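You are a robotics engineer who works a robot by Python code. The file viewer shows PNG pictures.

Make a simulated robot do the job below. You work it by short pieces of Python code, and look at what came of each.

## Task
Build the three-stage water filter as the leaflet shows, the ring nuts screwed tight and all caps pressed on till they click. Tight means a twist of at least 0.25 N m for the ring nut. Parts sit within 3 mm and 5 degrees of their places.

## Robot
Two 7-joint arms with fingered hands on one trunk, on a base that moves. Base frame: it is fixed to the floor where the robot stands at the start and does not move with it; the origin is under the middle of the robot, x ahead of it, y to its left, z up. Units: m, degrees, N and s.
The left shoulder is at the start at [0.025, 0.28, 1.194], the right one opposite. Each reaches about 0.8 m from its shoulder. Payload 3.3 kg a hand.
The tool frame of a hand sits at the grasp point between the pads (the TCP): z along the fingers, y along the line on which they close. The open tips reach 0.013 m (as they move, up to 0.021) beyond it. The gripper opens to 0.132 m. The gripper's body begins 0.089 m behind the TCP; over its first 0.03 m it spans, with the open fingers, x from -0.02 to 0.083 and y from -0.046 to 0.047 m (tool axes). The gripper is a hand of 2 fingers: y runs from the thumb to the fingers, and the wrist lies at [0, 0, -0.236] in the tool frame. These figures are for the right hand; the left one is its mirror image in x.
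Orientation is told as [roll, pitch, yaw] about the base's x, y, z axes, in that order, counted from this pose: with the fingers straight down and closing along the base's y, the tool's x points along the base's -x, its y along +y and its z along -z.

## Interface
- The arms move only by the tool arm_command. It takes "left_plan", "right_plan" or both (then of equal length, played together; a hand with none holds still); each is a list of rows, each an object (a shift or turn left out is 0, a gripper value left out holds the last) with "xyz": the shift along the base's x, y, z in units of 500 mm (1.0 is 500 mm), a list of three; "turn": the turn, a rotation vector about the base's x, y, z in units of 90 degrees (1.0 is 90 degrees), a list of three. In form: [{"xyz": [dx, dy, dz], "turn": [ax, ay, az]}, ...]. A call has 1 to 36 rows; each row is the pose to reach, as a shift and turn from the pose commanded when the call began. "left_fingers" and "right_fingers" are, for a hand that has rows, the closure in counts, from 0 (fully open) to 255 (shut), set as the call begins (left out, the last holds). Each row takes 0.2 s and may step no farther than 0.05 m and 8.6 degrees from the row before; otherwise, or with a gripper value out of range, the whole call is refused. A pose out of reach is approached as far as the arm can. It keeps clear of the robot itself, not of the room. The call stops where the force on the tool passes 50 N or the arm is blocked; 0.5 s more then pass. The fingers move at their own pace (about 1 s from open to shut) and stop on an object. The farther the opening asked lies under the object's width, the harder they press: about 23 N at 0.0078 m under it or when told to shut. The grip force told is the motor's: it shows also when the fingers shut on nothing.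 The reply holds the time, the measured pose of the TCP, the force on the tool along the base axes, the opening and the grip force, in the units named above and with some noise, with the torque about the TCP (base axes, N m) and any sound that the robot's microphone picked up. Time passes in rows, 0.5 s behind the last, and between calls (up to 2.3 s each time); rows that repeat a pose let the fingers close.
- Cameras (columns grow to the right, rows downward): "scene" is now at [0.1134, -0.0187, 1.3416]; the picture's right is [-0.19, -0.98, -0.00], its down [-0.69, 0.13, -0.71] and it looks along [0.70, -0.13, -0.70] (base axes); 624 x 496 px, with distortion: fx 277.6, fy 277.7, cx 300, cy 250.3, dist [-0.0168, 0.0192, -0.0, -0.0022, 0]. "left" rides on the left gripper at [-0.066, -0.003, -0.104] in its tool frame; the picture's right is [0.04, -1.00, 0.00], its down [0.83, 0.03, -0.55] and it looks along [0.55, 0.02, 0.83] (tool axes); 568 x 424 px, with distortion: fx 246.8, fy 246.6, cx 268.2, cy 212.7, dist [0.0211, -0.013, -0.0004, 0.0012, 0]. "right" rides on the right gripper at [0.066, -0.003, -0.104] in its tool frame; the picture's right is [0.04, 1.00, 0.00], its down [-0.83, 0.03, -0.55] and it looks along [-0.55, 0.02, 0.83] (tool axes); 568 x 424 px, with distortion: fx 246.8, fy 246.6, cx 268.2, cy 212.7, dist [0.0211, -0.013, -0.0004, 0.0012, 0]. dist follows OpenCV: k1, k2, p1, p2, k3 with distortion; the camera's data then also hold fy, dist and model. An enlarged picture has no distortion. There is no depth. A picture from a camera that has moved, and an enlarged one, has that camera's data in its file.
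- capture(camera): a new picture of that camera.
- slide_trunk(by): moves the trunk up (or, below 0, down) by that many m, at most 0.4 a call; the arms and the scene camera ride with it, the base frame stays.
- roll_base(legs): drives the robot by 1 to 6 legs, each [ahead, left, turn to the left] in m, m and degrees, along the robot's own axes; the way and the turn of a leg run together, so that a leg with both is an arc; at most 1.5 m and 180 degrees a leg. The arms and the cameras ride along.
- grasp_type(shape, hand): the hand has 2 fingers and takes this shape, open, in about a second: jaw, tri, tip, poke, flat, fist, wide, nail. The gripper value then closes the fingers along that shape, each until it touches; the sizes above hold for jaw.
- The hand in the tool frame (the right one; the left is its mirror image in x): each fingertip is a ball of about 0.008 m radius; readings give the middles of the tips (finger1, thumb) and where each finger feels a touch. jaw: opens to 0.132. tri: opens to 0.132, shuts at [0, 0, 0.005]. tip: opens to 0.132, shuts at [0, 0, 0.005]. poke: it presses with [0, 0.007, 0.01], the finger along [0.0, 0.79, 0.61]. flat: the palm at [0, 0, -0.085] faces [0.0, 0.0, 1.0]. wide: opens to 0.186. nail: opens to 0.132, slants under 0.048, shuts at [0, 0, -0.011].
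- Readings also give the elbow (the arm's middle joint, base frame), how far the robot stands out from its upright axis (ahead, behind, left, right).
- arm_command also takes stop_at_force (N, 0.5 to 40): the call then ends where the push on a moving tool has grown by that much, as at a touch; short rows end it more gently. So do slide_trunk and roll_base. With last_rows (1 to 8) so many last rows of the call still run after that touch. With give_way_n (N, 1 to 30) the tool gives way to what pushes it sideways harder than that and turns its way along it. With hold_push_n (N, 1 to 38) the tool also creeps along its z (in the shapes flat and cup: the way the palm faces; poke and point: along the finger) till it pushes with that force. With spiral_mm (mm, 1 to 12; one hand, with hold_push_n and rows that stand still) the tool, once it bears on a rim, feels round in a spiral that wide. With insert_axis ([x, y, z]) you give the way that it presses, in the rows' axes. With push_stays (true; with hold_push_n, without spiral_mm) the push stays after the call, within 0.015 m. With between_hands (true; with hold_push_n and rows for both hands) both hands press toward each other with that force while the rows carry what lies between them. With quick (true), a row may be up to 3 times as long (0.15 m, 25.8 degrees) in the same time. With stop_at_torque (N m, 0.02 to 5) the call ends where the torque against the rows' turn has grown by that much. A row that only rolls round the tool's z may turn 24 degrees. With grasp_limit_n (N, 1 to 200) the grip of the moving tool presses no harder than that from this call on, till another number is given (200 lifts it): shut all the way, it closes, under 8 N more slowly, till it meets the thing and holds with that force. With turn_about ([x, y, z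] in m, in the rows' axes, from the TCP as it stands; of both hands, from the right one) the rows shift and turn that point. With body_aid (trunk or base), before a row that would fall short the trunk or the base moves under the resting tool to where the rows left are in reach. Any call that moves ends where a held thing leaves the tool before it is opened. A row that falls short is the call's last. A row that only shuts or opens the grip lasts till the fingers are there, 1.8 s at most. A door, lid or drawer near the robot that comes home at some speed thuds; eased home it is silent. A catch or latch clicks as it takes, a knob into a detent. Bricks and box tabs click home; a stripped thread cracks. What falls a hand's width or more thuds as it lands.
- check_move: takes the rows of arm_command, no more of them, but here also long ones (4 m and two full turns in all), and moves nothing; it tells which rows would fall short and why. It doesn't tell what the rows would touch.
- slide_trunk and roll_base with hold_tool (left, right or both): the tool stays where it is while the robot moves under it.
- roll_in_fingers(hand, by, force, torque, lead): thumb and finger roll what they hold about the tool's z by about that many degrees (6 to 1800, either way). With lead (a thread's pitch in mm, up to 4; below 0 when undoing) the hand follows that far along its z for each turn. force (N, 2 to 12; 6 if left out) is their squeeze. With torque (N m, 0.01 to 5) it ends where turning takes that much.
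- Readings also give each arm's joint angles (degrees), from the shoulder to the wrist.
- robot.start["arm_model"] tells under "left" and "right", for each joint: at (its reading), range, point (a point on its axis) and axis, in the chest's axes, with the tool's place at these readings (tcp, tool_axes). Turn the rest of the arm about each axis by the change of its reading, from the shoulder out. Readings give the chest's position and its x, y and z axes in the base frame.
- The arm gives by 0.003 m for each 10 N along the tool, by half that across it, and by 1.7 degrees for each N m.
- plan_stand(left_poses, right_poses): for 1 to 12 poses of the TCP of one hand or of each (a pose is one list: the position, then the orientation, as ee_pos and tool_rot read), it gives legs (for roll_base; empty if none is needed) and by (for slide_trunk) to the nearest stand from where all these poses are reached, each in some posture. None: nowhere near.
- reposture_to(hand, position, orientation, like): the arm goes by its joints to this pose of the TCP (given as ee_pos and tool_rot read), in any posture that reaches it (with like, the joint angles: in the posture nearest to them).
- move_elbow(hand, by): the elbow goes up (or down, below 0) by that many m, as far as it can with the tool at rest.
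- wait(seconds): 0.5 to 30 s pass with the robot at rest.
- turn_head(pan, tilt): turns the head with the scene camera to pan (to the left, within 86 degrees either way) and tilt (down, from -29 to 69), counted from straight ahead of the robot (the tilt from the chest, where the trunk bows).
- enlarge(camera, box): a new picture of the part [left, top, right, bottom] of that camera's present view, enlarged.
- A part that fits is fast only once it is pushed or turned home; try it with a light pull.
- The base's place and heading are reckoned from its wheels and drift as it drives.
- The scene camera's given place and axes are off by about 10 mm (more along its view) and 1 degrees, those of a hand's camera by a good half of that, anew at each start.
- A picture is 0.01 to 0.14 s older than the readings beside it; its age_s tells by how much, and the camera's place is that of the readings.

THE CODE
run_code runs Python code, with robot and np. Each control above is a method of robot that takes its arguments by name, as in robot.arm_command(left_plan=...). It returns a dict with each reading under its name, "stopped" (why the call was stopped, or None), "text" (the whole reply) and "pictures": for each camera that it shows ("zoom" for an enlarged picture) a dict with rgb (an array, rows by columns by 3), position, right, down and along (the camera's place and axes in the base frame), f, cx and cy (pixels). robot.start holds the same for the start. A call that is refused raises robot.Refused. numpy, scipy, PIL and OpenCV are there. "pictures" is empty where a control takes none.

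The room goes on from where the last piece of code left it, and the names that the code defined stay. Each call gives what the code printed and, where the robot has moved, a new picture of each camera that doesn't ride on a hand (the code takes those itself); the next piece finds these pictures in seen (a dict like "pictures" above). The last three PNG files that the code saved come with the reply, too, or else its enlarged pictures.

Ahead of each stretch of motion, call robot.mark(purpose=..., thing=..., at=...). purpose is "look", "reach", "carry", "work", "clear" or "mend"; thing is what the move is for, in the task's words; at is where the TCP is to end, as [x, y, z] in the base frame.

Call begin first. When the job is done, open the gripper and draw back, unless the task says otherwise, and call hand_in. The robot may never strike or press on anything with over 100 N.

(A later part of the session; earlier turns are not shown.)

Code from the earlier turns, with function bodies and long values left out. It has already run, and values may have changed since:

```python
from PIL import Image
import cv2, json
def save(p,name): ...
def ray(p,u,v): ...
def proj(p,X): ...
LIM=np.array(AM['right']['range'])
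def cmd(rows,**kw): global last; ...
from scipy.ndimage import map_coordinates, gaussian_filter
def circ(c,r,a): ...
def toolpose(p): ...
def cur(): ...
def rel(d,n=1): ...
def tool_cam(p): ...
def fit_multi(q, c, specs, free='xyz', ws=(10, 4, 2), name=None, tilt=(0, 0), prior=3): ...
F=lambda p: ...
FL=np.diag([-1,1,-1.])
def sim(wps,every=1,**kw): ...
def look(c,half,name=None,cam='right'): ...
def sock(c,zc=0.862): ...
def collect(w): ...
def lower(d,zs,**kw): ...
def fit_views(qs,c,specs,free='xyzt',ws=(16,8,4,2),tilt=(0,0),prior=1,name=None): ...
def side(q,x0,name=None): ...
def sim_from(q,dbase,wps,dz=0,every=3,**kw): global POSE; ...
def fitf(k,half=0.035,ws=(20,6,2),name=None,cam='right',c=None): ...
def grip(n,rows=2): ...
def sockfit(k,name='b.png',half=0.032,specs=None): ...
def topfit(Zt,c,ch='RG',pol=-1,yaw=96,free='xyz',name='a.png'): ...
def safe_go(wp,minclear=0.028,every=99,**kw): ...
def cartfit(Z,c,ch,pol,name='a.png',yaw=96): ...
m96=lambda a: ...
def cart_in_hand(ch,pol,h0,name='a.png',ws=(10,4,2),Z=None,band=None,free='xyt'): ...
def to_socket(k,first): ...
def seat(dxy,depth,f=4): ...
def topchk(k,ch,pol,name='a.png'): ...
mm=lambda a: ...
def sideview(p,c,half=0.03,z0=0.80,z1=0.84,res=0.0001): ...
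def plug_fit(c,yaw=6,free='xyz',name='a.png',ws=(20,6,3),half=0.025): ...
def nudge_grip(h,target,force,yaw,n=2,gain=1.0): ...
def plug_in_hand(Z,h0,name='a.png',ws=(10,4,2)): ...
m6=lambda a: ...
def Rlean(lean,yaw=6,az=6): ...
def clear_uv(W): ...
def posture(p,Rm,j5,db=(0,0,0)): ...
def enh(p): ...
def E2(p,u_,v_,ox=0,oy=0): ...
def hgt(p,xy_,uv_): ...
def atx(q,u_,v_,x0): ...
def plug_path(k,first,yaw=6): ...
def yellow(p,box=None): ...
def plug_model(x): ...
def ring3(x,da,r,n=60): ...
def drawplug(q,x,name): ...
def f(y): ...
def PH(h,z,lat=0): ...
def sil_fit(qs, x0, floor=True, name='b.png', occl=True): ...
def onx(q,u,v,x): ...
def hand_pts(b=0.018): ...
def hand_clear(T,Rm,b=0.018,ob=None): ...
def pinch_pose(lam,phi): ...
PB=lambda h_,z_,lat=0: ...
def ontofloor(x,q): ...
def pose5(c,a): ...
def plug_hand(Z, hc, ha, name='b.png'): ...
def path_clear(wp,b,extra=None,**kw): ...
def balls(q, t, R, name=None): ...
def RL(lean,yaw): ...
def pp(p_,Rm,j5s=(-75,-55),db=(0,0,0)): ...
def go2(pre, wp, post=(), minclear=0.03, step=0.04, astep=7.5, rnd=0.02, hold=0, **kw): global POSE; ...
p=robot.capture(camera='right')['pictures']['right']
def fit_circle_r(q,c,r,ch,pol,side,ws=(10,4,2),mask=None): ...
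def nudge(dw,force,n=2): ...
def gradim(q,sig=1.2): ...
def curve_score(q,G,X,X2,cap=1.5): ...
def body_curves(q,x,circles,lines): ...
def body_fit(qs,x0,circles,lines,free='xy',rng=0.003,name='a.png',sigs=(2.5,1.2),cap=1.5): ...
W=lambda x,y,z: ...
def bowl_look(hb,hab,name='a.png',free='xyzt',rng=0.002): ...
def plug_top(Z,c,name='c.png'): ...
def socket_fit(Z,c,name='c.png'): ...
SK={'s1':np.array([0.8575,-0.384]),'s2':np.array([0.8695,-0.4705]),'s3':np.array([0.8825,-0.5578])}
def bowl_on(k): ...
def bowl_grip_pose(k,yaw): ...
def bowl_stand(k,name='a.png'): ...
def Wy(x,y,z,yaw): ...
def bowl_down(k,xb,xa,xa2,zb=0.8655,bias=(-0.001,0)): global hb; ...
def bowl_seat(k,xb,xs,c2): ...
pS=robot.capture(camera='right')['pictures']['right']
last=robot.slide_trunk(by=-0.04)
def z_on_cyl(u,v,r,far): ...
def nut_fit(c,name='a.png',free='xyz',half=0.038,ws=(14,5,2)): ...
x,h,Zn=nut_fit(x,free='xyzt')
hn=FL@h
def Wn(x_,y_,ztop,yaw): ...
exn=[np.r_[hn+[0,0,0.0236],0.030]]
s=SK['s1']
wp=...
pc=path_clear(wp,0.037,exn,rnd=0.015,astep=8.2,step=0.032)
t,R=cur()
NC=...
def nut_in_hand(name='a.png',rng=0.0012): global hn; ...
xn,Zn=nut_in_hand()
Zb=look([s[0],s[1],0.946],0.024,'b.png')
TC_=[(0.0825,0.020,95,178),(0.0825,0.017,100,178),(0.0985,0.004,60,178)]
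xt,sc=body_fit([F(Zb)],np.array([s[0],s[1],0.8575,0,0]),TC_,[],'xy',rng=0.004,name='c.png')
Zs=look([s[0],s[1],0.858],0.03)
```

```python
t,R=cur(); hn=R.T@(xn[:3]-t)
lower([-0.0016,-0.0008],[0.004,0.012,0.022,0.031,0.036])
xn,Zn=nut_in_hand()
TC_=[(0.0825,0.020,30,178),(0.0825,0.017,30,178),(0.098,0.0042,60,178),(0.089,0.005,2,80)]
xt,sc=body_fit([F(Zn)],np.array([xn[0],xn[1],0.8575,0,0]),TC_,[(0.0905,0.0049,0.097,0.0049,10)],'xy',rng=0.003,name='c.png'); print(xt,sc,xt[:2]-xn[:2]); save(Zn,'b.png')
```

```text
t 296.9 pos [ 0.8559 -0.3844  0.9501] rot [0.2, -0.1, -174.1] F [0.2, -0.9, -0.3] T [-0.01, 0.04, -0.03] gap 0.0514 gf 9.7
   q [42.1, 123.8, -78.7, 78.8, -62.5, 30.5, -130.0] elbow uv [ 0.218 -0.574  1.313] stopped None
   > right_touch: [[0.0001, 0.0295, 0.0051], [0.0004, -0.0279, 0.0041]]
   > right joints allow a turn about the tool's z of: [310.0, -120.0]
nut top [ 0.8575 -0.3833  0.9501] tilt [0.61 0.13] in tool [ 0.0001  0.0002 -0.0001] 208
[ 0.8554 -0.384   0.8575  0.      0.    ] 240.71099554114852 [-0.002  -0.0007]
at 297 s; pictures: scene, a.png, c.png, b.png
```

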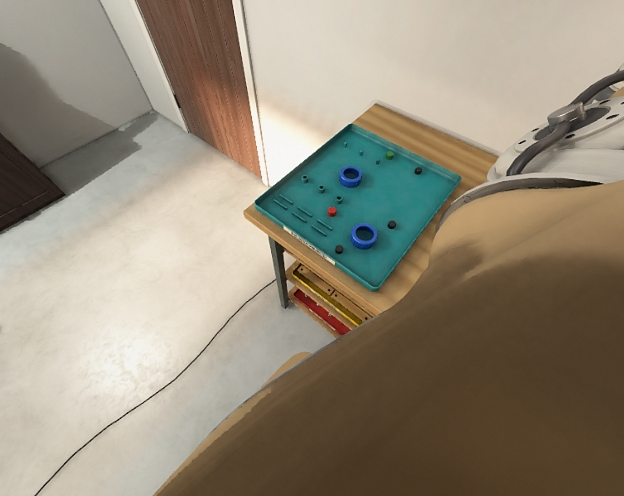

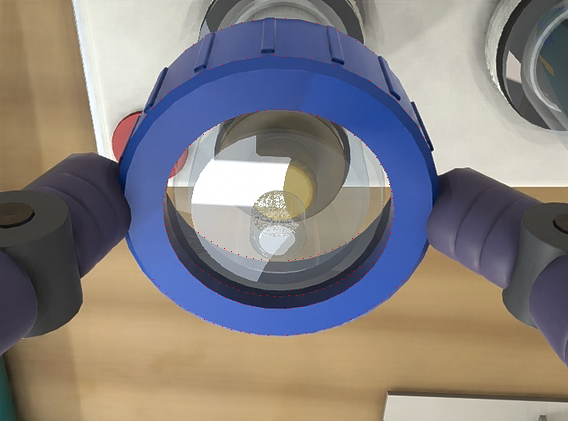

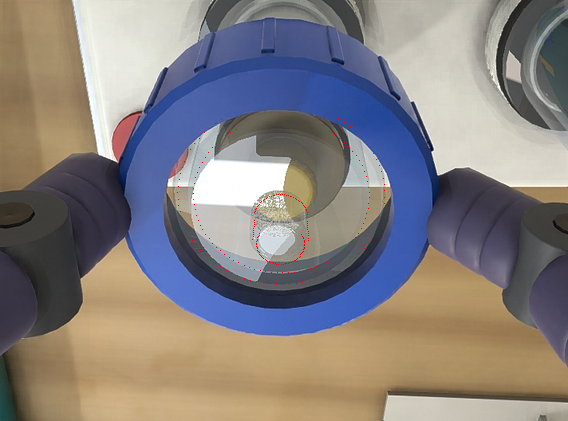

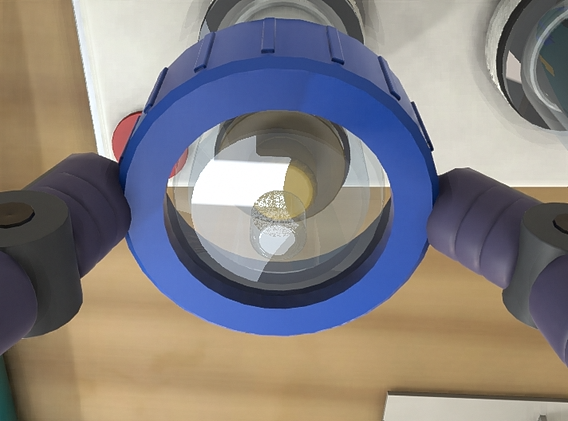

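```python
lower([-0.0013,-0.0006],[0.003,0.008,0.016,0.028,0.042,0.054,0.061,0.064,0.064])
print(last.get('right_mean force'))
xn,Zn=nut_in_hand()
t,R=cur(); Zs=look([s[0]+0.005,s[1],0.85],0.04,'b.png')
Zt=look([s[0],s[1],0.945],0.024,'c.png')
```

```text
t 299.1 pos [ 0.8541 -0.3841  0.8867] rot [-0.2, 0.1, -173.8] F [1.1, -0.3, 0.5] T [0.01, 0.02, -0.01] gap 0.0514 gf 10.1
   q [49.0, 118.7, -91.2, 79.3, -53.3, 25.3, -126.8] elbow uv [ 0.231 -0.576  1.282] stopped None
   > right_touch: [[-0.0011, 0.0288, 0.0054], [-0.0002, -0.0282, 0.0036]]
   > right joints allow a turn about the tool's z of: [310.0, -110.0]
None
nut top [ 0.8571 -0.3842  0.887 ] tilt [-0.58  0.46] in tool [-0.0003  0.0003  0.0011] 151
at 299 s; pictures: scene, a.png, b.png, c.png
```

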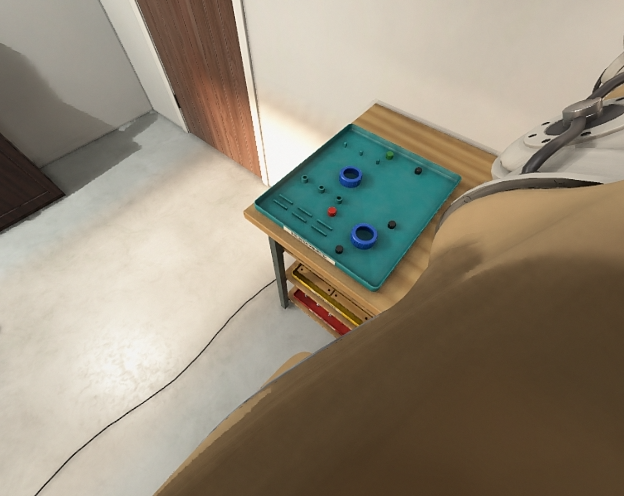

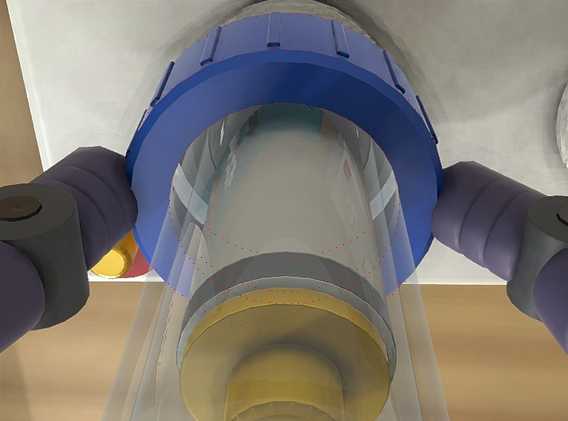

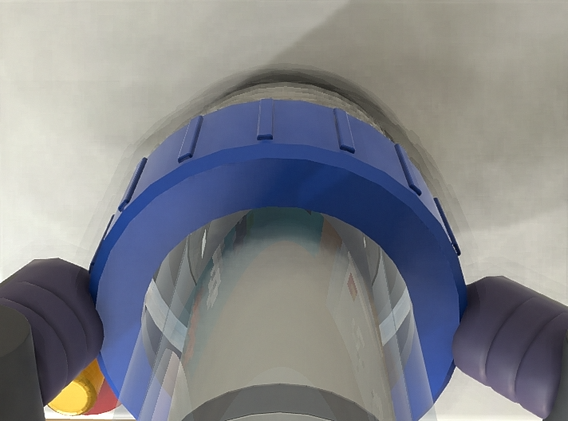

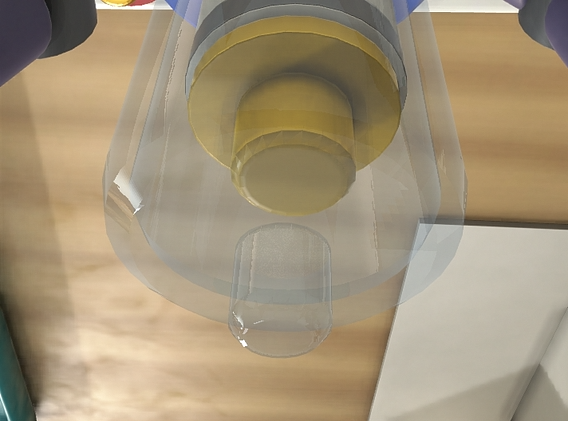

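```python
NC2=[(0,0.0206,2,75),(-0.0015,0.029,2,60),(0,0.0275,2,70),(-0.0236,0.029,2,45)]
q=F(Zs); xn2,sc=body_fit([q],np.r_[t+R@hn,0,0],NC2,[],'xy',rng=0.0016,name='a.png',cap=5); print(xn2,sc)
Image.fromarray(cv2.resize(Zs['rgb'][50:190,150:430],None,fx=4,fy=4,interpolation=cv2.INTER_CUBIC)).save('b.png')
for zb in (0.839,0.8403):
    xb_,e,n=fit_multi(q,np.array([s[0],s[1],zb]),[(0,0.025,'L',-1,'near',lambda a:np.abs(np.sin(a-0.1))<0.62)],'xy',ws=(10,5,2),name='c.png'); print(xb_[:3],e,n)
xbw,sc=body_fit([F(Zt),F(Zn)],np.array([s[0],s[1],0.8575,0,0]),[(0.0825,0.020,100,178),(0.0825,0.017,100,178)],[(0.035,0.020,0.080,0.020,50),(0.035,0.017,0.080,0.017,25),(0.0905,0.0049,0.097,0.0049,10)],'xyt',rng=0.002,name=None); print('bowl',xbw[:3],np.degrees(xbw[3:]))
xa,e,n=fit_multi(F(Zt),np.array([s[0],s[1],0.9315]),[(-0.003,0.013,'Y',-1,'near'),(0,0.013,'Y',-1,'far',lambda a:np.abs(np.sin(a-0.1))>0.55)],'xyz',ws=(18,6,3)); print('plug',xa[:3],e,n)
```

```text
[ 0.8568 -0.3843  0.8861  0.      0.    ] 117.82444053371111
[ 0.8577 -0.3845  0.839 ] 0.25063619205214627 10
[ 0.858  -0.3844  0.8403] 0.2681656871348356 10
bowl [ 0.8548 -0.3838  0.8575] [0.3139 0.3992]
plug [ 0.8586 -0.3847  0.9317] 0.21050793414681285 48
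at 299 s; pictures: a.png, b.png, c.png
```

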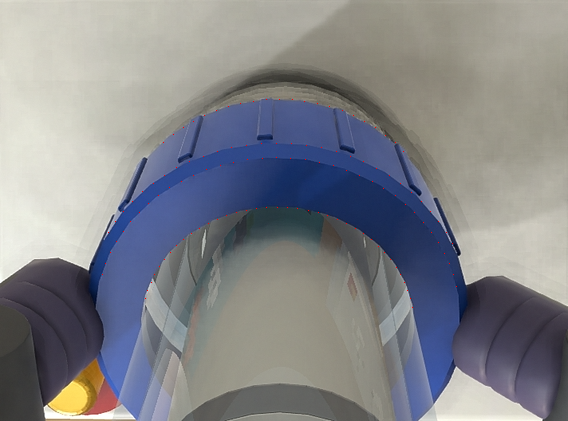

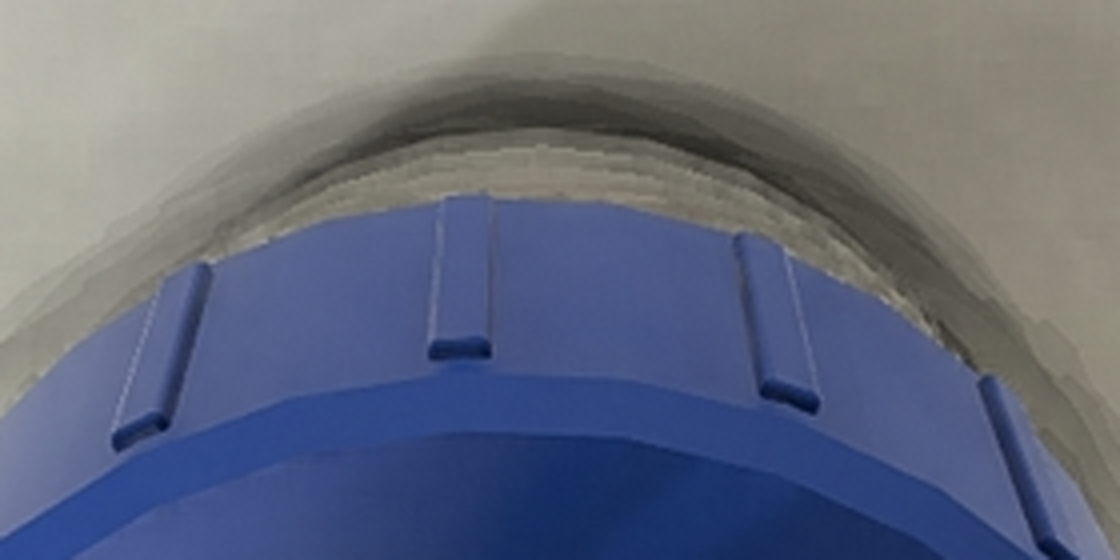

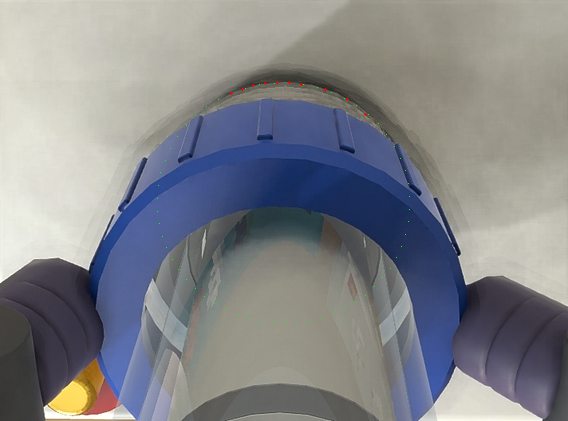

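```python
lower([0.0012,-0.0003],[0.001,0.003,0.005,0.007,0.009,0.011,0.013,0.015,0.017,0.019],stop_at_force=4)
t,R=cur(); Zs=look(t+R@hn-[0,0,0.008],0.04,'b.png'); t,R=cur(); print(t,last['right_fingertips'])
xn2,sc=body_fit([F(Zs)],np.r_[t+R@hn,0,0],NC2,[],'xyz',rng=0.0016,name='a.png',cap=5); print(xn2,sc,FL@R.T@(xn2[:3]-t))
Zt=look([s[0],s[1],0.952],0.024,'c.png')
```

```text
t 301.2 pos [ 0.8578 -0.3837  0.8765] rot [-0.1, 0.1, -173.8] F [-0.2, 0.0, 0.6] T [-0.03, 0.01, 0.0] gap 0.0515 gf 9.8
   q [49.5, 117.3, -93.2, 78.1, -51.7, 25.3, -126.6] elbow uv [ 0.234 -0.57   1.278] stopped stopped in row 8 (right hand): the force on the tool changed by as much as was asked; the commanded pose now lies on the row's line, as far along as the tool got
   > right_touch: [[0.0004, 0.0293, 0.0055], [0.0006, -0.0288, 0.0039]]
   > right joints allow a turn about the tool's z of: [310.0, -110.0]
   > stopped in row 8 (right hand): the force on the tool changed by as much as was asked; the commanded pose now lies on the row's line, as far along as the tool got
[ 0.858  -0.3836  0.8752] [[-0.001, 0.0342, 0.005], [0.0002, -0.0342, 0.0034]]
[ 0.8581 -0.3838  0.8759  0.      0.    ] 118.41578598278812 [-0.0001  0.0002  0.0008]
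at 301 s; pictures: scene, b.png, a.png, c.png
```

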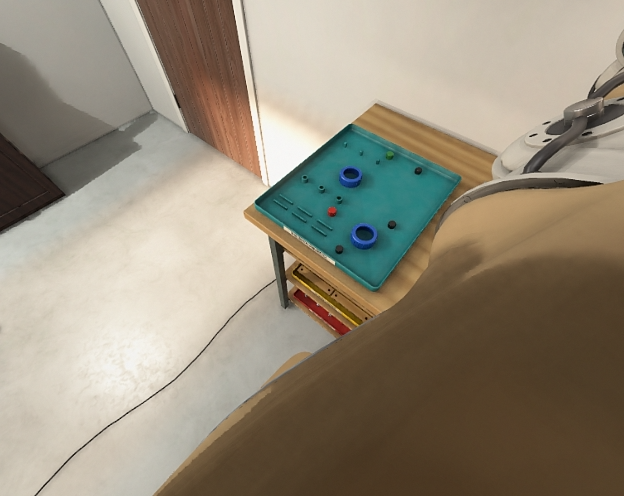

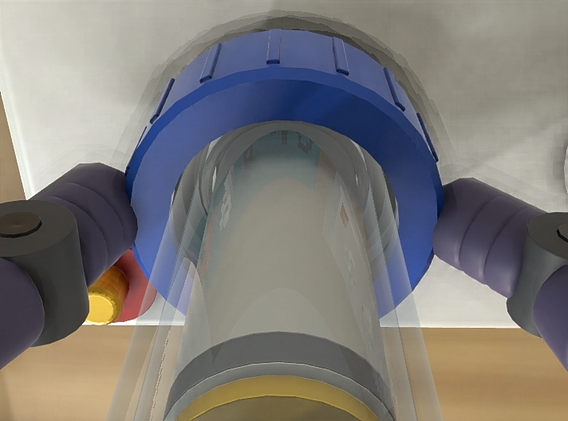

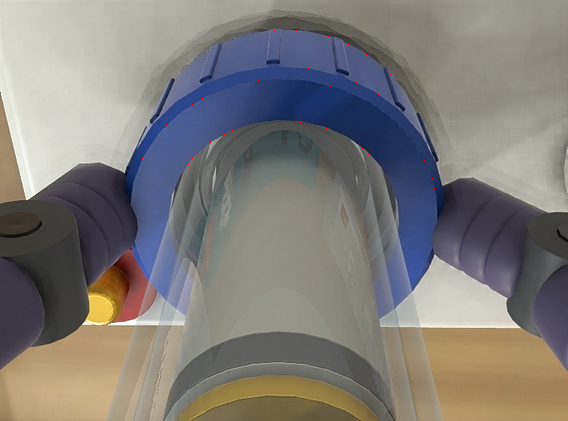

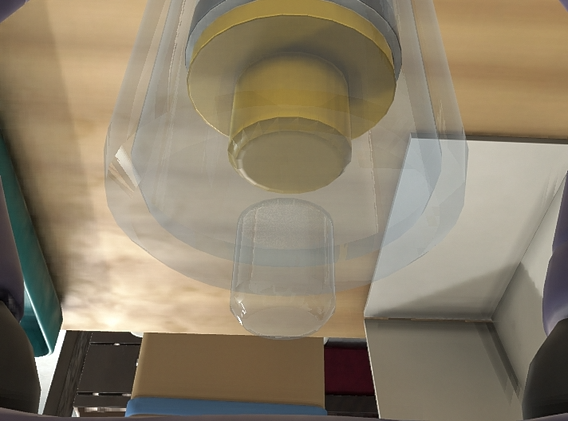

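```python
def roll_rows(deg,step=20,dz=0.0,ease=True,d=(0,0,0)):
    # positive deg = clockwise seen from above (about the tool's z)
    t,R=cur(); a=R[:,2]; n=int(np.ceil(abs(deg)/step-1e-6)); w=np.ones(n)
    if ease and n>=3: w=np.r_[0.5,np.ones(n-1),0.5]
    f=np.cumsum(w)/w.sum(); rows=[]
    for k in f:
        ang=(deg*k+180)%360-180 if WRAP else deg*k
        rows.append({'xyz':((a*dz*k+np.array(d)*k)/0.5).tolist(),'turn':(a*ang/90).tolist()})
    return rows
WRAP=False
robot.mark(purpose="work",thing="first ring nut: screw on clockwise",at=[s[0],s[1],0.871])
r=cmd(roll_rows(90,15),hold_push_n=5,stop_at_torque=0.15); print(r['text'][-400:] if r['stopped'] else '')
def nut_state(name='a.png'):
    t,R=cur(); Zs=look(t+R@hn-[0,0,0.008],0.04,'b.png'); t,R=cur()
    x,sc=body_fit([F(Zs)],np.r_[t+R@hn,0,0],NC2,[],'xyz',rng=0.0016,name=name,cap=5); print('TCP',t,'nut',x[:3],round(sc),'in tool',(FL@R.T@(x[:3]-t)).round(4),last['right_fingertips']); return x,Zs
xn2,Zs=nut_state()
```

```text
t 303.1 pos [ 0.8584 -0.3845  0.8749] rot [-0.3, -0.1, 95.8] F [1.4, -1.1, 4.1] T [-0.03, -0.01, 0.03] gap 0.0517 gf 10.2
   q [66.7, 116.9, -95.1, 74.2, -65.9, 17.5, -44.9] elbow uv [ 0.233 -0.588  1.249] stopped None
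   > right_touch: [[-0.0004, 0.028, 0.0059], [-0.0004, -0.0277, 0.004]]
   > right joints allow a turn about the tool's z of: [220.0, -200.0]

TCP [ 0.8576 -0.3843  0.8742] nut [ 0.858  -0.3847  0.8761] 116 in tool [-0.0005 -0.0003  0.002 ] [[0.0001, 0.0332, 0.0047], [0.0002, -0.0342, 0.0034]]
at 303 s; pictures: scene, b.png, a.png
```

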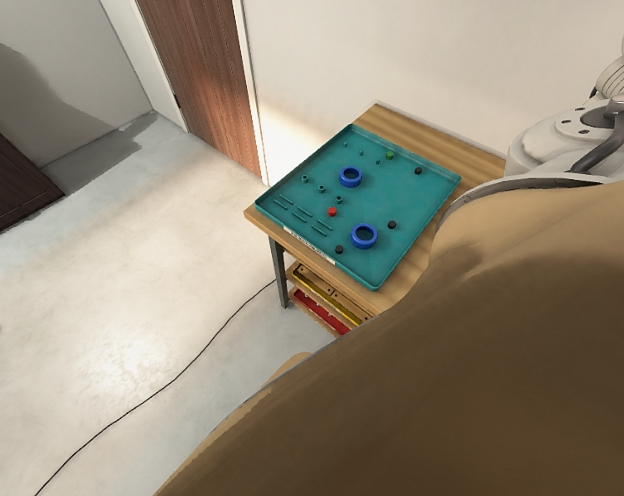

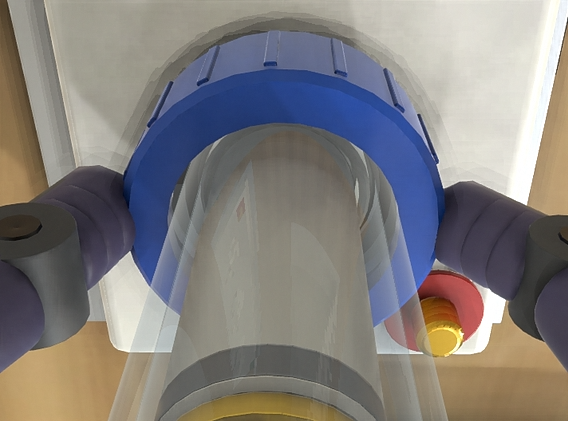

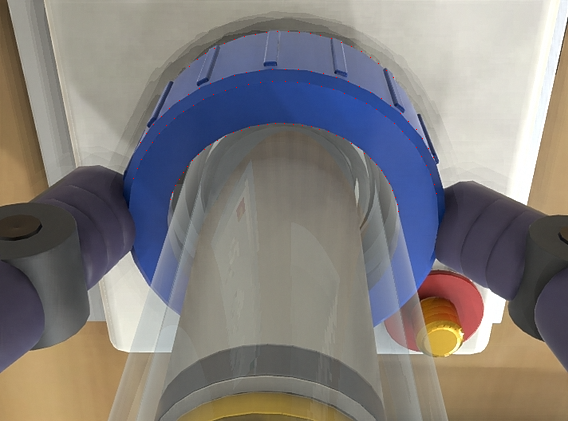

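```python
r=cmd(roll_rows(100,15),hold_push_n=5,stop_at_torque=0.15); print(r['text'][-400:] if r['stopped'] else '')
xn2,Zs=nut_state()
if not r['stopped'] and abs(r['right_wrist_force'][1])<4 and abs(r['right_wrist_force'][0])<4:
    pK=robot.capture(camera='right')['pictures']['right']; Image.fromarray(cv2.resize(pK['rgb'],None,fx=2,fy=2,interpolation=cv2.INTER_CUBIC)).save('c.png')
    r=cmd(roll_rows(100,15),hold_push_n=5,stop_at_torque=0.15); print(r['text'][-400:] if r['stopped'] else '')
    xn2,Zs=nut_state()
```

```text
t 305.1 pos [ 0.8571 -0.3832  0.8729] rot [0.1, -0.6, -3.9] F [2.7, -0.8, 3.4] T [-0.05, 0.01, 0.02] gap 0.0518 gf 9.5
   q [83.6, 117.1, -96.2, 70.2, -78.2, 7.3, 48.0] elbow uv [ 0.233 -0.595  1.217] stopped None
   > right_touch: [[0.0, 0.0283, 0.0049], [0.0004, -0.03, 0.004]]
   > right joints allow a turn about the tool's z of: [120.0, -300.0]

TCP [ 0.8571 -0.383   0.8735] nut [ 0.8574 -0.3834  0.8749] 120 in tool [ 0.0003 -0.0004  0.0013] [[0.0001, 0.0332, 0.0047], [0.0002, -0.0342, 0.0034]]
t 307.1 pos [ 0.8564 -0.385   0.8731] rot [0.7, 0.0, -104.1] F [0.7, -1.8, 3.1] T [0.0, 0.01, 0.04] gap 0.052 gf 9.9
   q [94.6, 117.4, -96.7, 67.2, -85.2, -0.4, 144.4] elbow uv [ 0.231 -0.596  1.196] stopped None
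   > right_touch: [[0.0003, 0.0289, 0.0046], [-0.0004, -0.0275, 0.0036]]
   > right joints allow a turn about the tool's z of: [20.0, -360.0]

TCP [ 0.856  -0.3841  0.872 ] nut [ 0.8567 -0.3843  0.8739] 116 in tool [0.0001 0.0008 0.0019] [[0.0005, 0.0341, 0.0052], [0.0006, -0.0328, 0.004]]
at 307 s; pictures: scene, c.png, b.png, a.png
```

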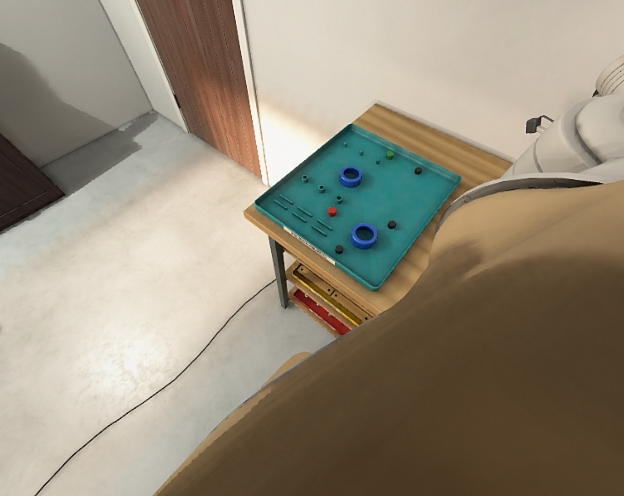

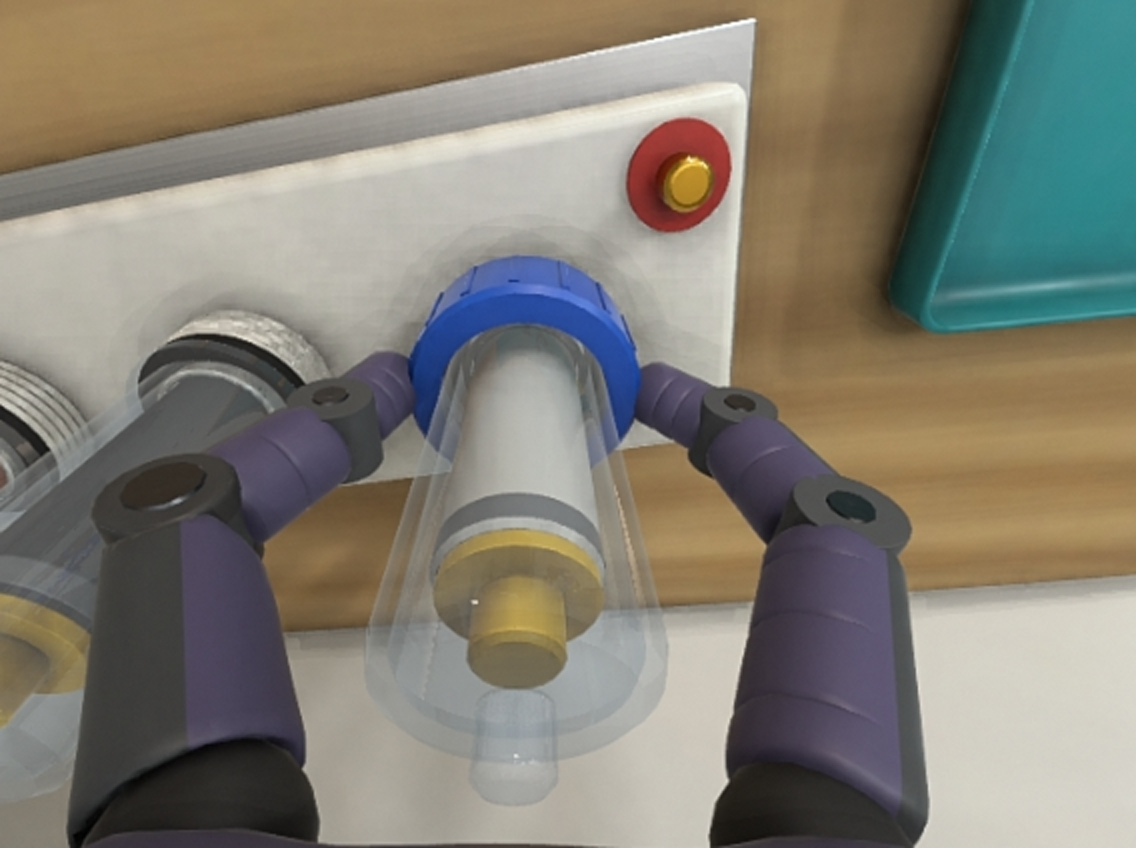

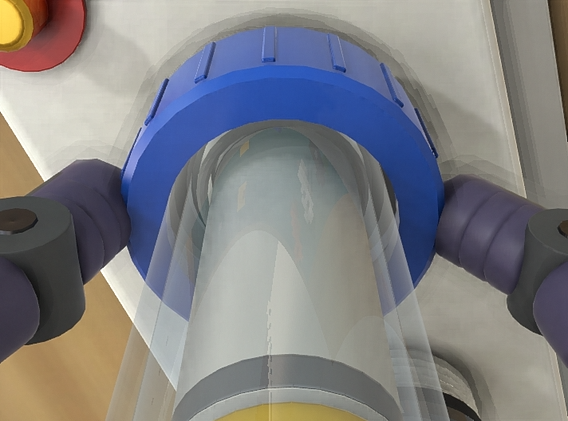

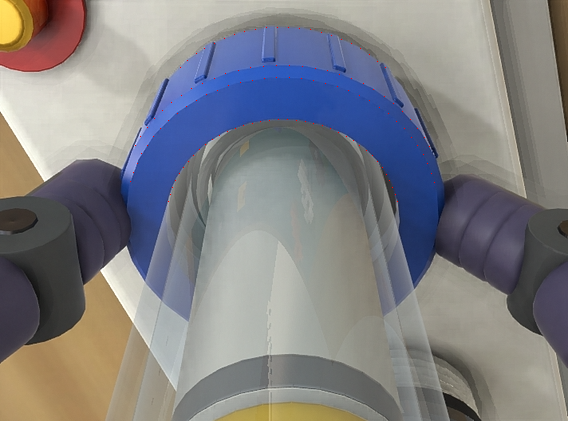

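```python
for nm,pic,pts in [('b=.0375',p,[(81,517),(925,530),(66,830),(933,820)]),('b=.036',pS,[(85,512),(922,528),(66,830),(932,820)]),('b=.034',pK,[(92,512),(913,522),(66,830),(930,820)])]:
    qt=tool_cam(pic); print(nm,[onx(qt,(u+.5)/2-.5,(v+.5)/2-.5,x_).round(4).tolist() for (u,v),x_ in zip(pts,(-0.0103,-0.0095,-0.004,-0.004))])
print(np.linalg.norm(SK['s1']-SK['s2']),np.linalg.norm(SK['s3']-SK['s2']))
# height of the nipple above the nut from the last full picture
q=F(pK); t_,R_=toolpose(pK)
for nm,(u,v),r_ in [('nipple top far edge',(513,805),0.004),('knob top far edge',(517,688),0.0062)]:
    o,d=ray(q,(u+.5)/2-.5,(v+.5)/2-.5); k=((t_[:2]-o[:2])@d[:2]+r_*np.linalg.norm(d[:2]))/(d[:2]@d[:2]); print(nm,(o+d*k)[2],(o+d*k)[2]-t_[2])
```

```text
b=.0375 [[-0.0103, -0.0623, 0.0552], [-0.0095, 0.0618, 0.0517], [-0.004, -0.0416, 0.0891], [-0.004, 0.042, 0.087]]
b=.036 [[-0.0103, -0.0625, 0.0542], [-0.0095, 0.0616, 0.0513], [-0.004, -0.0416, 0.0891], [-0.004, 0.0419, 0.087]]
b=.034 [[-0.0103, -0.0615, 0.0541], [-0.0095, 0.061, 0.05], [-0.004, -0.0416, 0.0891], [-0.004, 0.0417, 0.087]]
0.08732840316872853 0.08826261949432498
nipple top far edge 0.9568341397729686 0.08330724571932657
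knob top far edge 0.9424136908459656 0.06888679679232357
at 307 s; pictures: none, as the robot has not moved
```

```python
def back_stroke(deg,count=130,up=0.002):
    t,R=cur(); d=np.array([0,0,up]); rows=[{'xyz':(d/0.5).tolist()}]
    for r_ in roll_rows(-deg,23.5): r_['xyz']=(d/0.5).tolist(); rows.append(r_)
    return cmd(rows,right_fingers=count)
r=back_stroke(310)
xn2,Zs=nut_state()
r=lower([0,0],[0.001,0.002,0.003,0.004,0.005,0.006,0.007],stop_at_force=2.5)
xn2,Zs=nut_state()
```

```text
t 310.9 pos [ 0.8559 -0.384   0.8742] rot [0.7, 0.8, -153.8] F [-0.1, 0.1, -0.3] T [0.02, -0.01, -0.02] gap 0.0646 gf 0.1
   q [4.8, 118.5, -90.9, 85.2, -3.2, 32.1, -118.0] elbow uv [ 0.236 -0.498  1.322] stopped None
   > right joints allow a turn about the tool's z of: [330.0, -90.0]
TCP [ 0.8577 -0.3833  0.8736] nut [ 0.8584 -0.3837  0.8747] 117 in tool [-0.0004  0.0007  0.0011] [[0.0001, 0.0406, 0.0047], [-0.0001, -0.0407, 0.0037]]
t 312.8 pos [ 0.8559 -0.3869  0.8666] rot [0.6, 0.8, -153.9] F [0.3, 0.0, 0.8] T [-0.04, 0.02, -0.02] gap 0.0646 gf 0.0
   q [4.9, 117.5, -91.3, 85.0, -3.0, 31.4, -117.9] elbow uv [ 0.241 -0.498  1.319] stopped None
   > right joints allow a turn about the tool's z of: [330.0, -90.0]
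TCP [ 0.8564 -0.3854  0.8654] nut [ 0.858  -0.3853  0.8737] 119 in tool [-0.0016  0.0007  0.0083] [[0.0001, 0.0406, 0.0047], [-0.0001, -0.0407, 0.0037]]
at 313 s; pictures: scene, b.png, a.png
```

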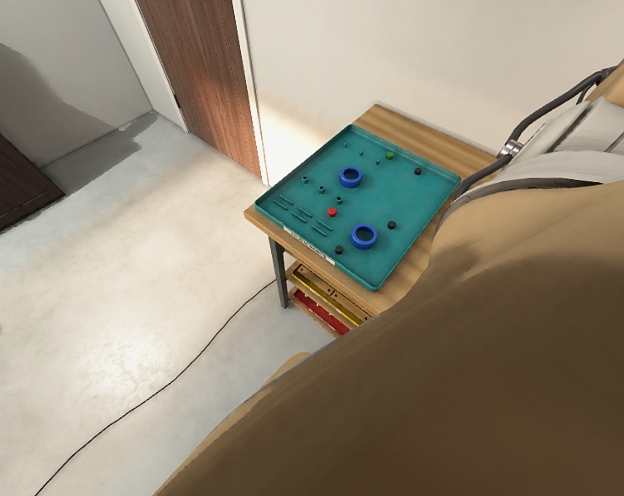

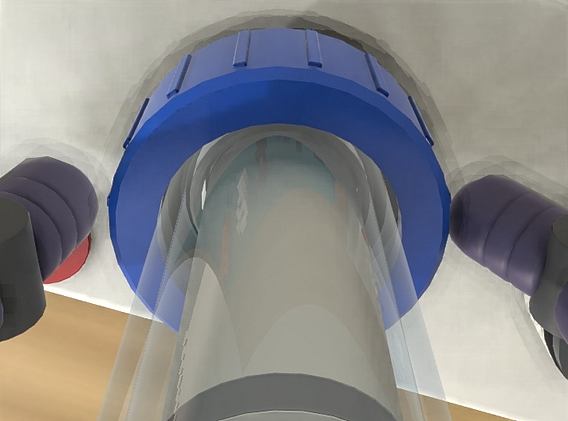

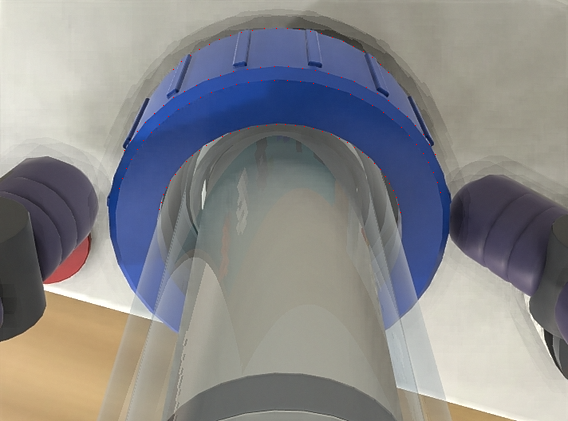

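```python
NG=np.array([0.0,0.0002,0.0])
def regrip(xn,force,ztcp=None):
    global hn
    t,R=cur(); h=FL@R.T@(xn[:3]-t); d=R@FL@np.r_[(h-NG)[:2],0]; d[2]=0 if ztcp is None else ztcp-t[2]
    r=cmd(rel(d)*2,right_fingers=255,grasp_limit_n=force); hn=R.T@(xn[:3]-(t+d)); return r
regrip(xn2,6,0.869)
r=cmd(roll_rows(310,22),hold_push_n=2,stop_at_torque=0.12); print(r['text'][-300:] if r['stopped'] else '')
xn2,Zs=nut_state()
```

```text
t 314.2 pos [ 0.8583 -0.3831  0.8706] rot [0.5, 0.7, -154.0] F [-0.5, -1.4, -0.1] T [0.02, 0.01, -0.05] gap 0.0529 gf 5.9
   q [4.8, 117.8, -91.1, 84.5, -3.1, 32.2, -117.8] elbow uv [ 0.238 -0.493  1.318] stopped None
   > right_touch: [[0.0015, 0.0295, 0.0052], [-0.0007, -0.0296, 0.0042]]
   > right joints allow a turn about the tool's z of: [330.0, -90.0]
t 317.8 pos [ 0.8574 -0.3848  0.8658] rot [0.7, 0.1, -104.1] F [-1.8, -0.6, 3.4] T [-0.01, 0.12, 0.06] gap 0.0526 gf 6.0
   q [74.9, 116.4, -98.4, 72.1, -69.4, 13.3, 152.2] elbow uv [ 0.236 -0.592  1.234] stopped None
   > right_touch: [[0.0003, 0.0266, 0.005], [0.0001, -0.0288, 0.0054]]
   > right joints allow a turn about the tool's z of: [20.0, -360.0]

TCP [ 0.8586 -0.3829  0.8671] nut [ 0.8578 -0.3825  0.8723] 115 in tool [-0.0003 -0.0009  0.0052] [[-0.0005, 0.0328, 0.0047], [-0.0006, -0.0353, 0.005]]
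at 318 s; pictures: scene, b.png, a.png
```

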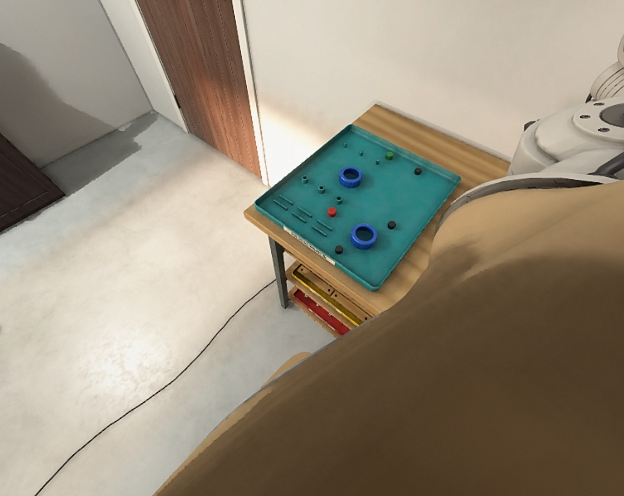

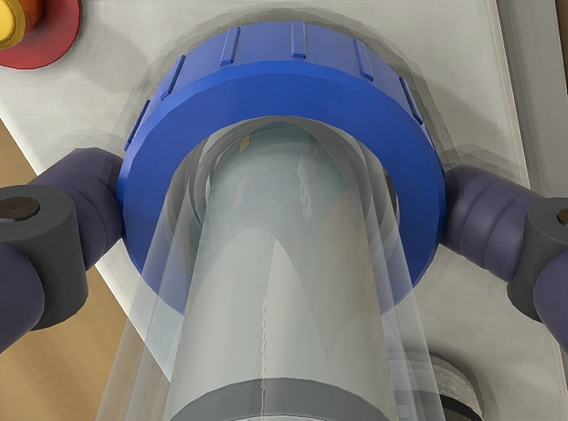

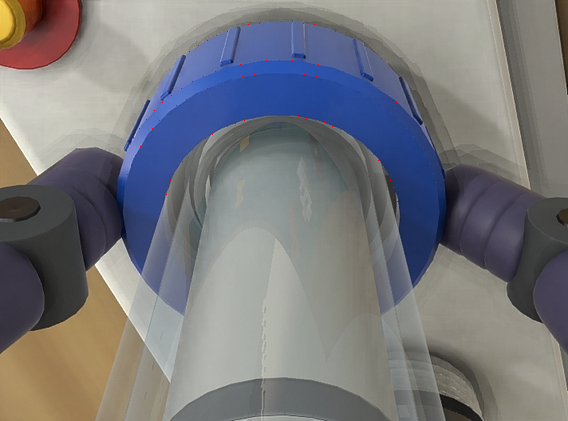

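```python
def stroke(xn,deg=310,ztcp=0.869,force=6,tq=0.12):
    t,R=cur(); dz=ztcp-t[2]
    h=R.T@(xn[:3]-t)
    back_stroke(deg,up=float(np.clip(dz,0.0005,0.005)))
    globals()['hn']=cur()[1].T@(xn[:3]-cur()[0])
    x,Zs=nut_state(); t,R=cur(); h=FL@R.T@(x[:3]-t); d=R@FL@np.r_[(h-NG)[:2],0]; d[2]=0
    assert np.linalg.norm(d)<0.004
    rows=rel(d)*2
    for r_ in roll_rows(deg,22): r_['xyz']=(d/0.5).tolist(); rows.append(r_)
    globals()['hn']=R.T@(x[:3]-t-d)
    r=cmd(rows,right_fingers=255,grasp_limit_n=force,hold_push_n=2,stop_at_torque=tq)
    x,Zs=nut_state(); return x,r
xn2,r=stroke(xn2)
```

```text
t 321.5 pos [ 0.8579 -0.3841  0.8689] rot [0.4, 0.5, -153.5] F [-0.4, 0.9, 0.6] T [-0.03, -0.02, -0.01] gap 0.0646 gf 0.1
   q [0.4, 117.6, -90.7, 84.1, 1.8, 32.7, -115.3] elbow uv [ 0.241 -0.485  1.318] stopped None
   > right joints allow a turn about the tool's z of: [330.0, -90.0]
TCP [ 0.8585 -0.3834  0.8678] nut [ 0.8582 -0.384   0.8713] 120 in tool [0.0005 0.0004 0.0035] [[0.0002, 0.0401, 0.0047], [-0.0001, -0.0416, 0.0052]]
t 326.5 pos [ 0.8578 -0.3847  0.866 ] rot [0.3, 0.1, -104.3] F [-1.7, -1.6, 1.9] T [-0.01, 0.0, 0.07] gap 0.0516 gf 6.2
   q [72.0, 116.3, -97.9, 72.7, -67.6, 15.1, 153.6] elbow uv [ 0.233 -0.59   1.239] stopped None
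   > right_touch: [[0.0011, 0.0283, 0.006], [-0.0013, -0.0289, 0.0048]]
   > right joints allow a turn about the tool's z of: [20.0, -360.0]
TCP [ 0.8579 -0.3841  0.865 ] nut [ 0.8576 -0.3835  0.869 ] 116 in tool [-0.0005 -0.0003  0.004 ] [[0.0, 0.0336, 0.0057], [-0.0005, -0.0357, 0.0038]]
at 326 s; pictures: scene, b.png, a.png
```

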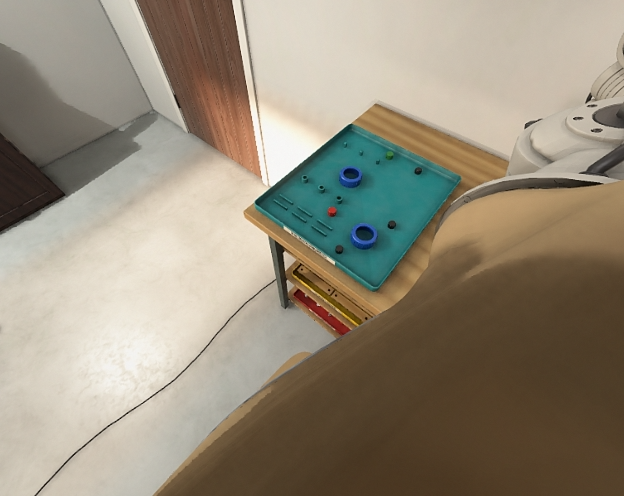

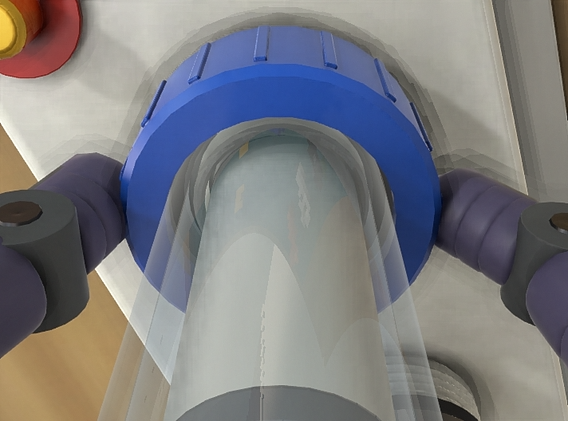

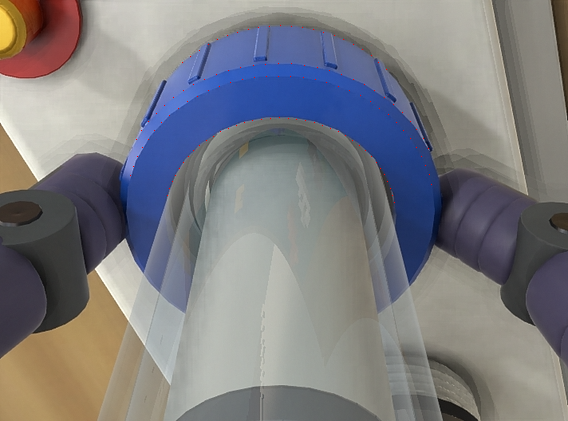

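```python
xn2,r=stroke(xn2,ztcp=0.868)
```

```text
t 330.0 pos [ 0.8571 -0.3844  0.8694] rot [0.8, 0.0, -153.9] F [-0.1, -0.2, 0.0] T [0.01, 0.01, 0.01] gap 0.0658 gf 0.0
   q [-3.6, 117.4, -90.2, 83.7, 5.5, 33.2, -112.8] elbow uv [ 0.243 -0.479  1.315] stopped None
   > right joints allow a turn about the tool's z of: [330.0, -90.0]
TCP [ 0.8574 -0.3856  0.8691] nut [ 0.8571 -0.3849  0.8696] 118 in tool [-0.     -0.0007  0.0005] [[-0.0005, 0.0404, 0.0055], [0.0003, -0.0425, 0.0042]]
t 334.7 pos [ 0.8578 -0.3836  0.8678] rot [-0.6, -0.1, -24.9] F [-0.7, -1.1, 1.0] T [0.03, -0.01, -0.13] gap 0.0528 gf 6.3
   q [50.2, 115.5, -94.9, 76.5, -51.3, 25.3, 84.4] elbow uv [ 0.238 -0.565  1.267] stopped stopped in row 16 (right hand): the torque grew by the amount asked; the commanded pose is now the measured one
   > right_touch: [[0.0016, 0.0285, 0.0052], [-0.0006, -0.0295, 0.0056]]
   > right joints allow a turn about the tool's z of: [100.0, -320.0]
   > stopped in row 16 (right hand): the torque grew by the amount asked; the commanded pose is now the measured one
TCP [ 0.8572 -0.383   0.8667] nut [ 0.8568 -0.3836  0.8672] 120 in tool [-0.0001 -0.0007  0.0005] [[-0.0002, 0.0338, 0.0049], [-0.0009, -0.0351, 0.0052]]
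at 335 s; pictures: scene, b.png, a.png
```

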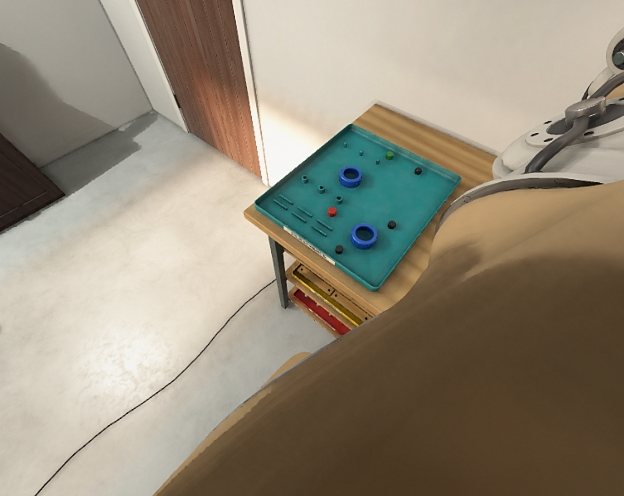

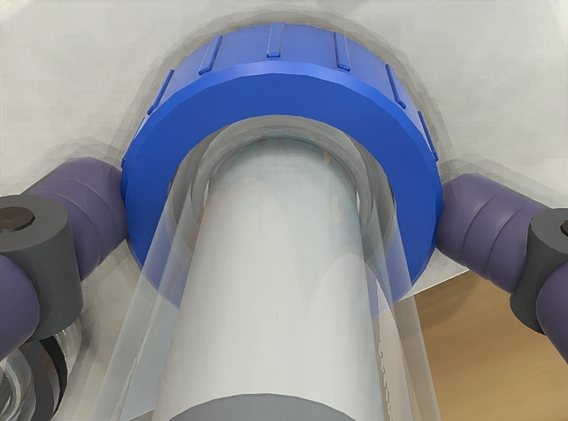

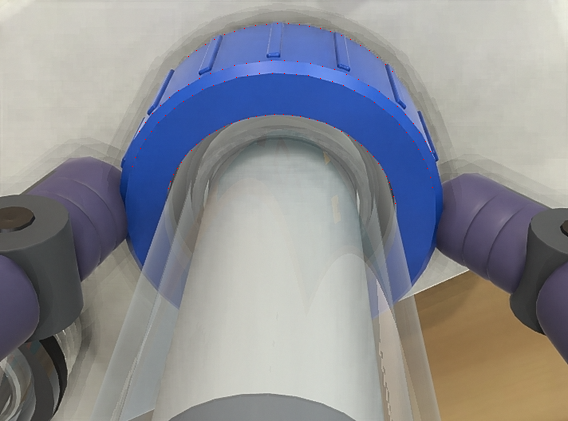

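```python
def twist(deg,step=3,**kw):
    rows=roll_rows(deg,step,ease=False); rows+=[rows[-1]]*2
    r=cmd(rows,**kw); print('   Tz',r['right_wrist_torque'][2],'yaw',r['right_tool_rot'][2],r['right_fingertips']); return r
def ribs(Z,x):
    # angle of the ribs round the nut (16 ribs -> modulo 22.5 degrees), in the base frame
    q=F(Z); a0=np.arctan2(*(q['position']-x[:3])[1::-1]); a=a0+np.radians(np.arange(-45,45.01,0.25)); prof=0
    im=gaussian_filter(q['rgb'].astype(float).sum(2),0.8)
    for dz in (-0.007,-0.010,-0.013,-0.016):
        u=proj(q,circ(x[:3]+[0,0,dz],0.0293,a)); prof=prof+np.abs(np.gradient(map_coordinates(im,[u[:,1],u[:,0]],order=1)))
    z=np.sum((prof-prof.mean())*np.exp(1j*16*a)); return round(float(np.degrees(np.angle(z))/16),2)
print('ribs',ribs(Zs,xn2))
r=twist(9,right_fingers=255,grasp_limit_n=14,stop_at_torque=0.5)
xn2,Zs=nut_state(); print('ribs',ribs(Zs,xn2))
```

```text
ribs 3.09
t 335.8 pos [ 0.8554 -0.3837  0.8669] rot [-0.5, 0.2, -33.4] F [-1.7, 0.1, -0.1] T [0.04, -0.01, 0.24] gap 0.0509 gf 13.8
   q [52.4, 115.6, -95.2, 76.2, -53.0, 24.6, 91.9] elbow uv [ 0.238 -0.57   1.267] stopped None
   > right_mean force: [-2.29, -1.29, 0.07]
   > right_touch: [[0.0, 0.0279, 0.0041], [0.0007, -0.0291, 0.0054]]
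   > right joints allow a turn about the tool's z of: [100.0, -330.0]
   Tz 0.24 yaw -33.4 [[-0.0007, 0.033, 0.0048], [-0.0003, -0.0331, 0.0044]]
TCP [ 0.8558 -0.3842  0.8662] nut [ 0.8558 -0.3848  0.8677] 120 in tool [ 0.0003 -0.0005  0.0015] [[-0.0007, 0.033, 0.0048], [-0.0003, -0.0331, 0.0044]]
ribs -0.59
at 336 s; pictures: scene, b.png, a.png
```

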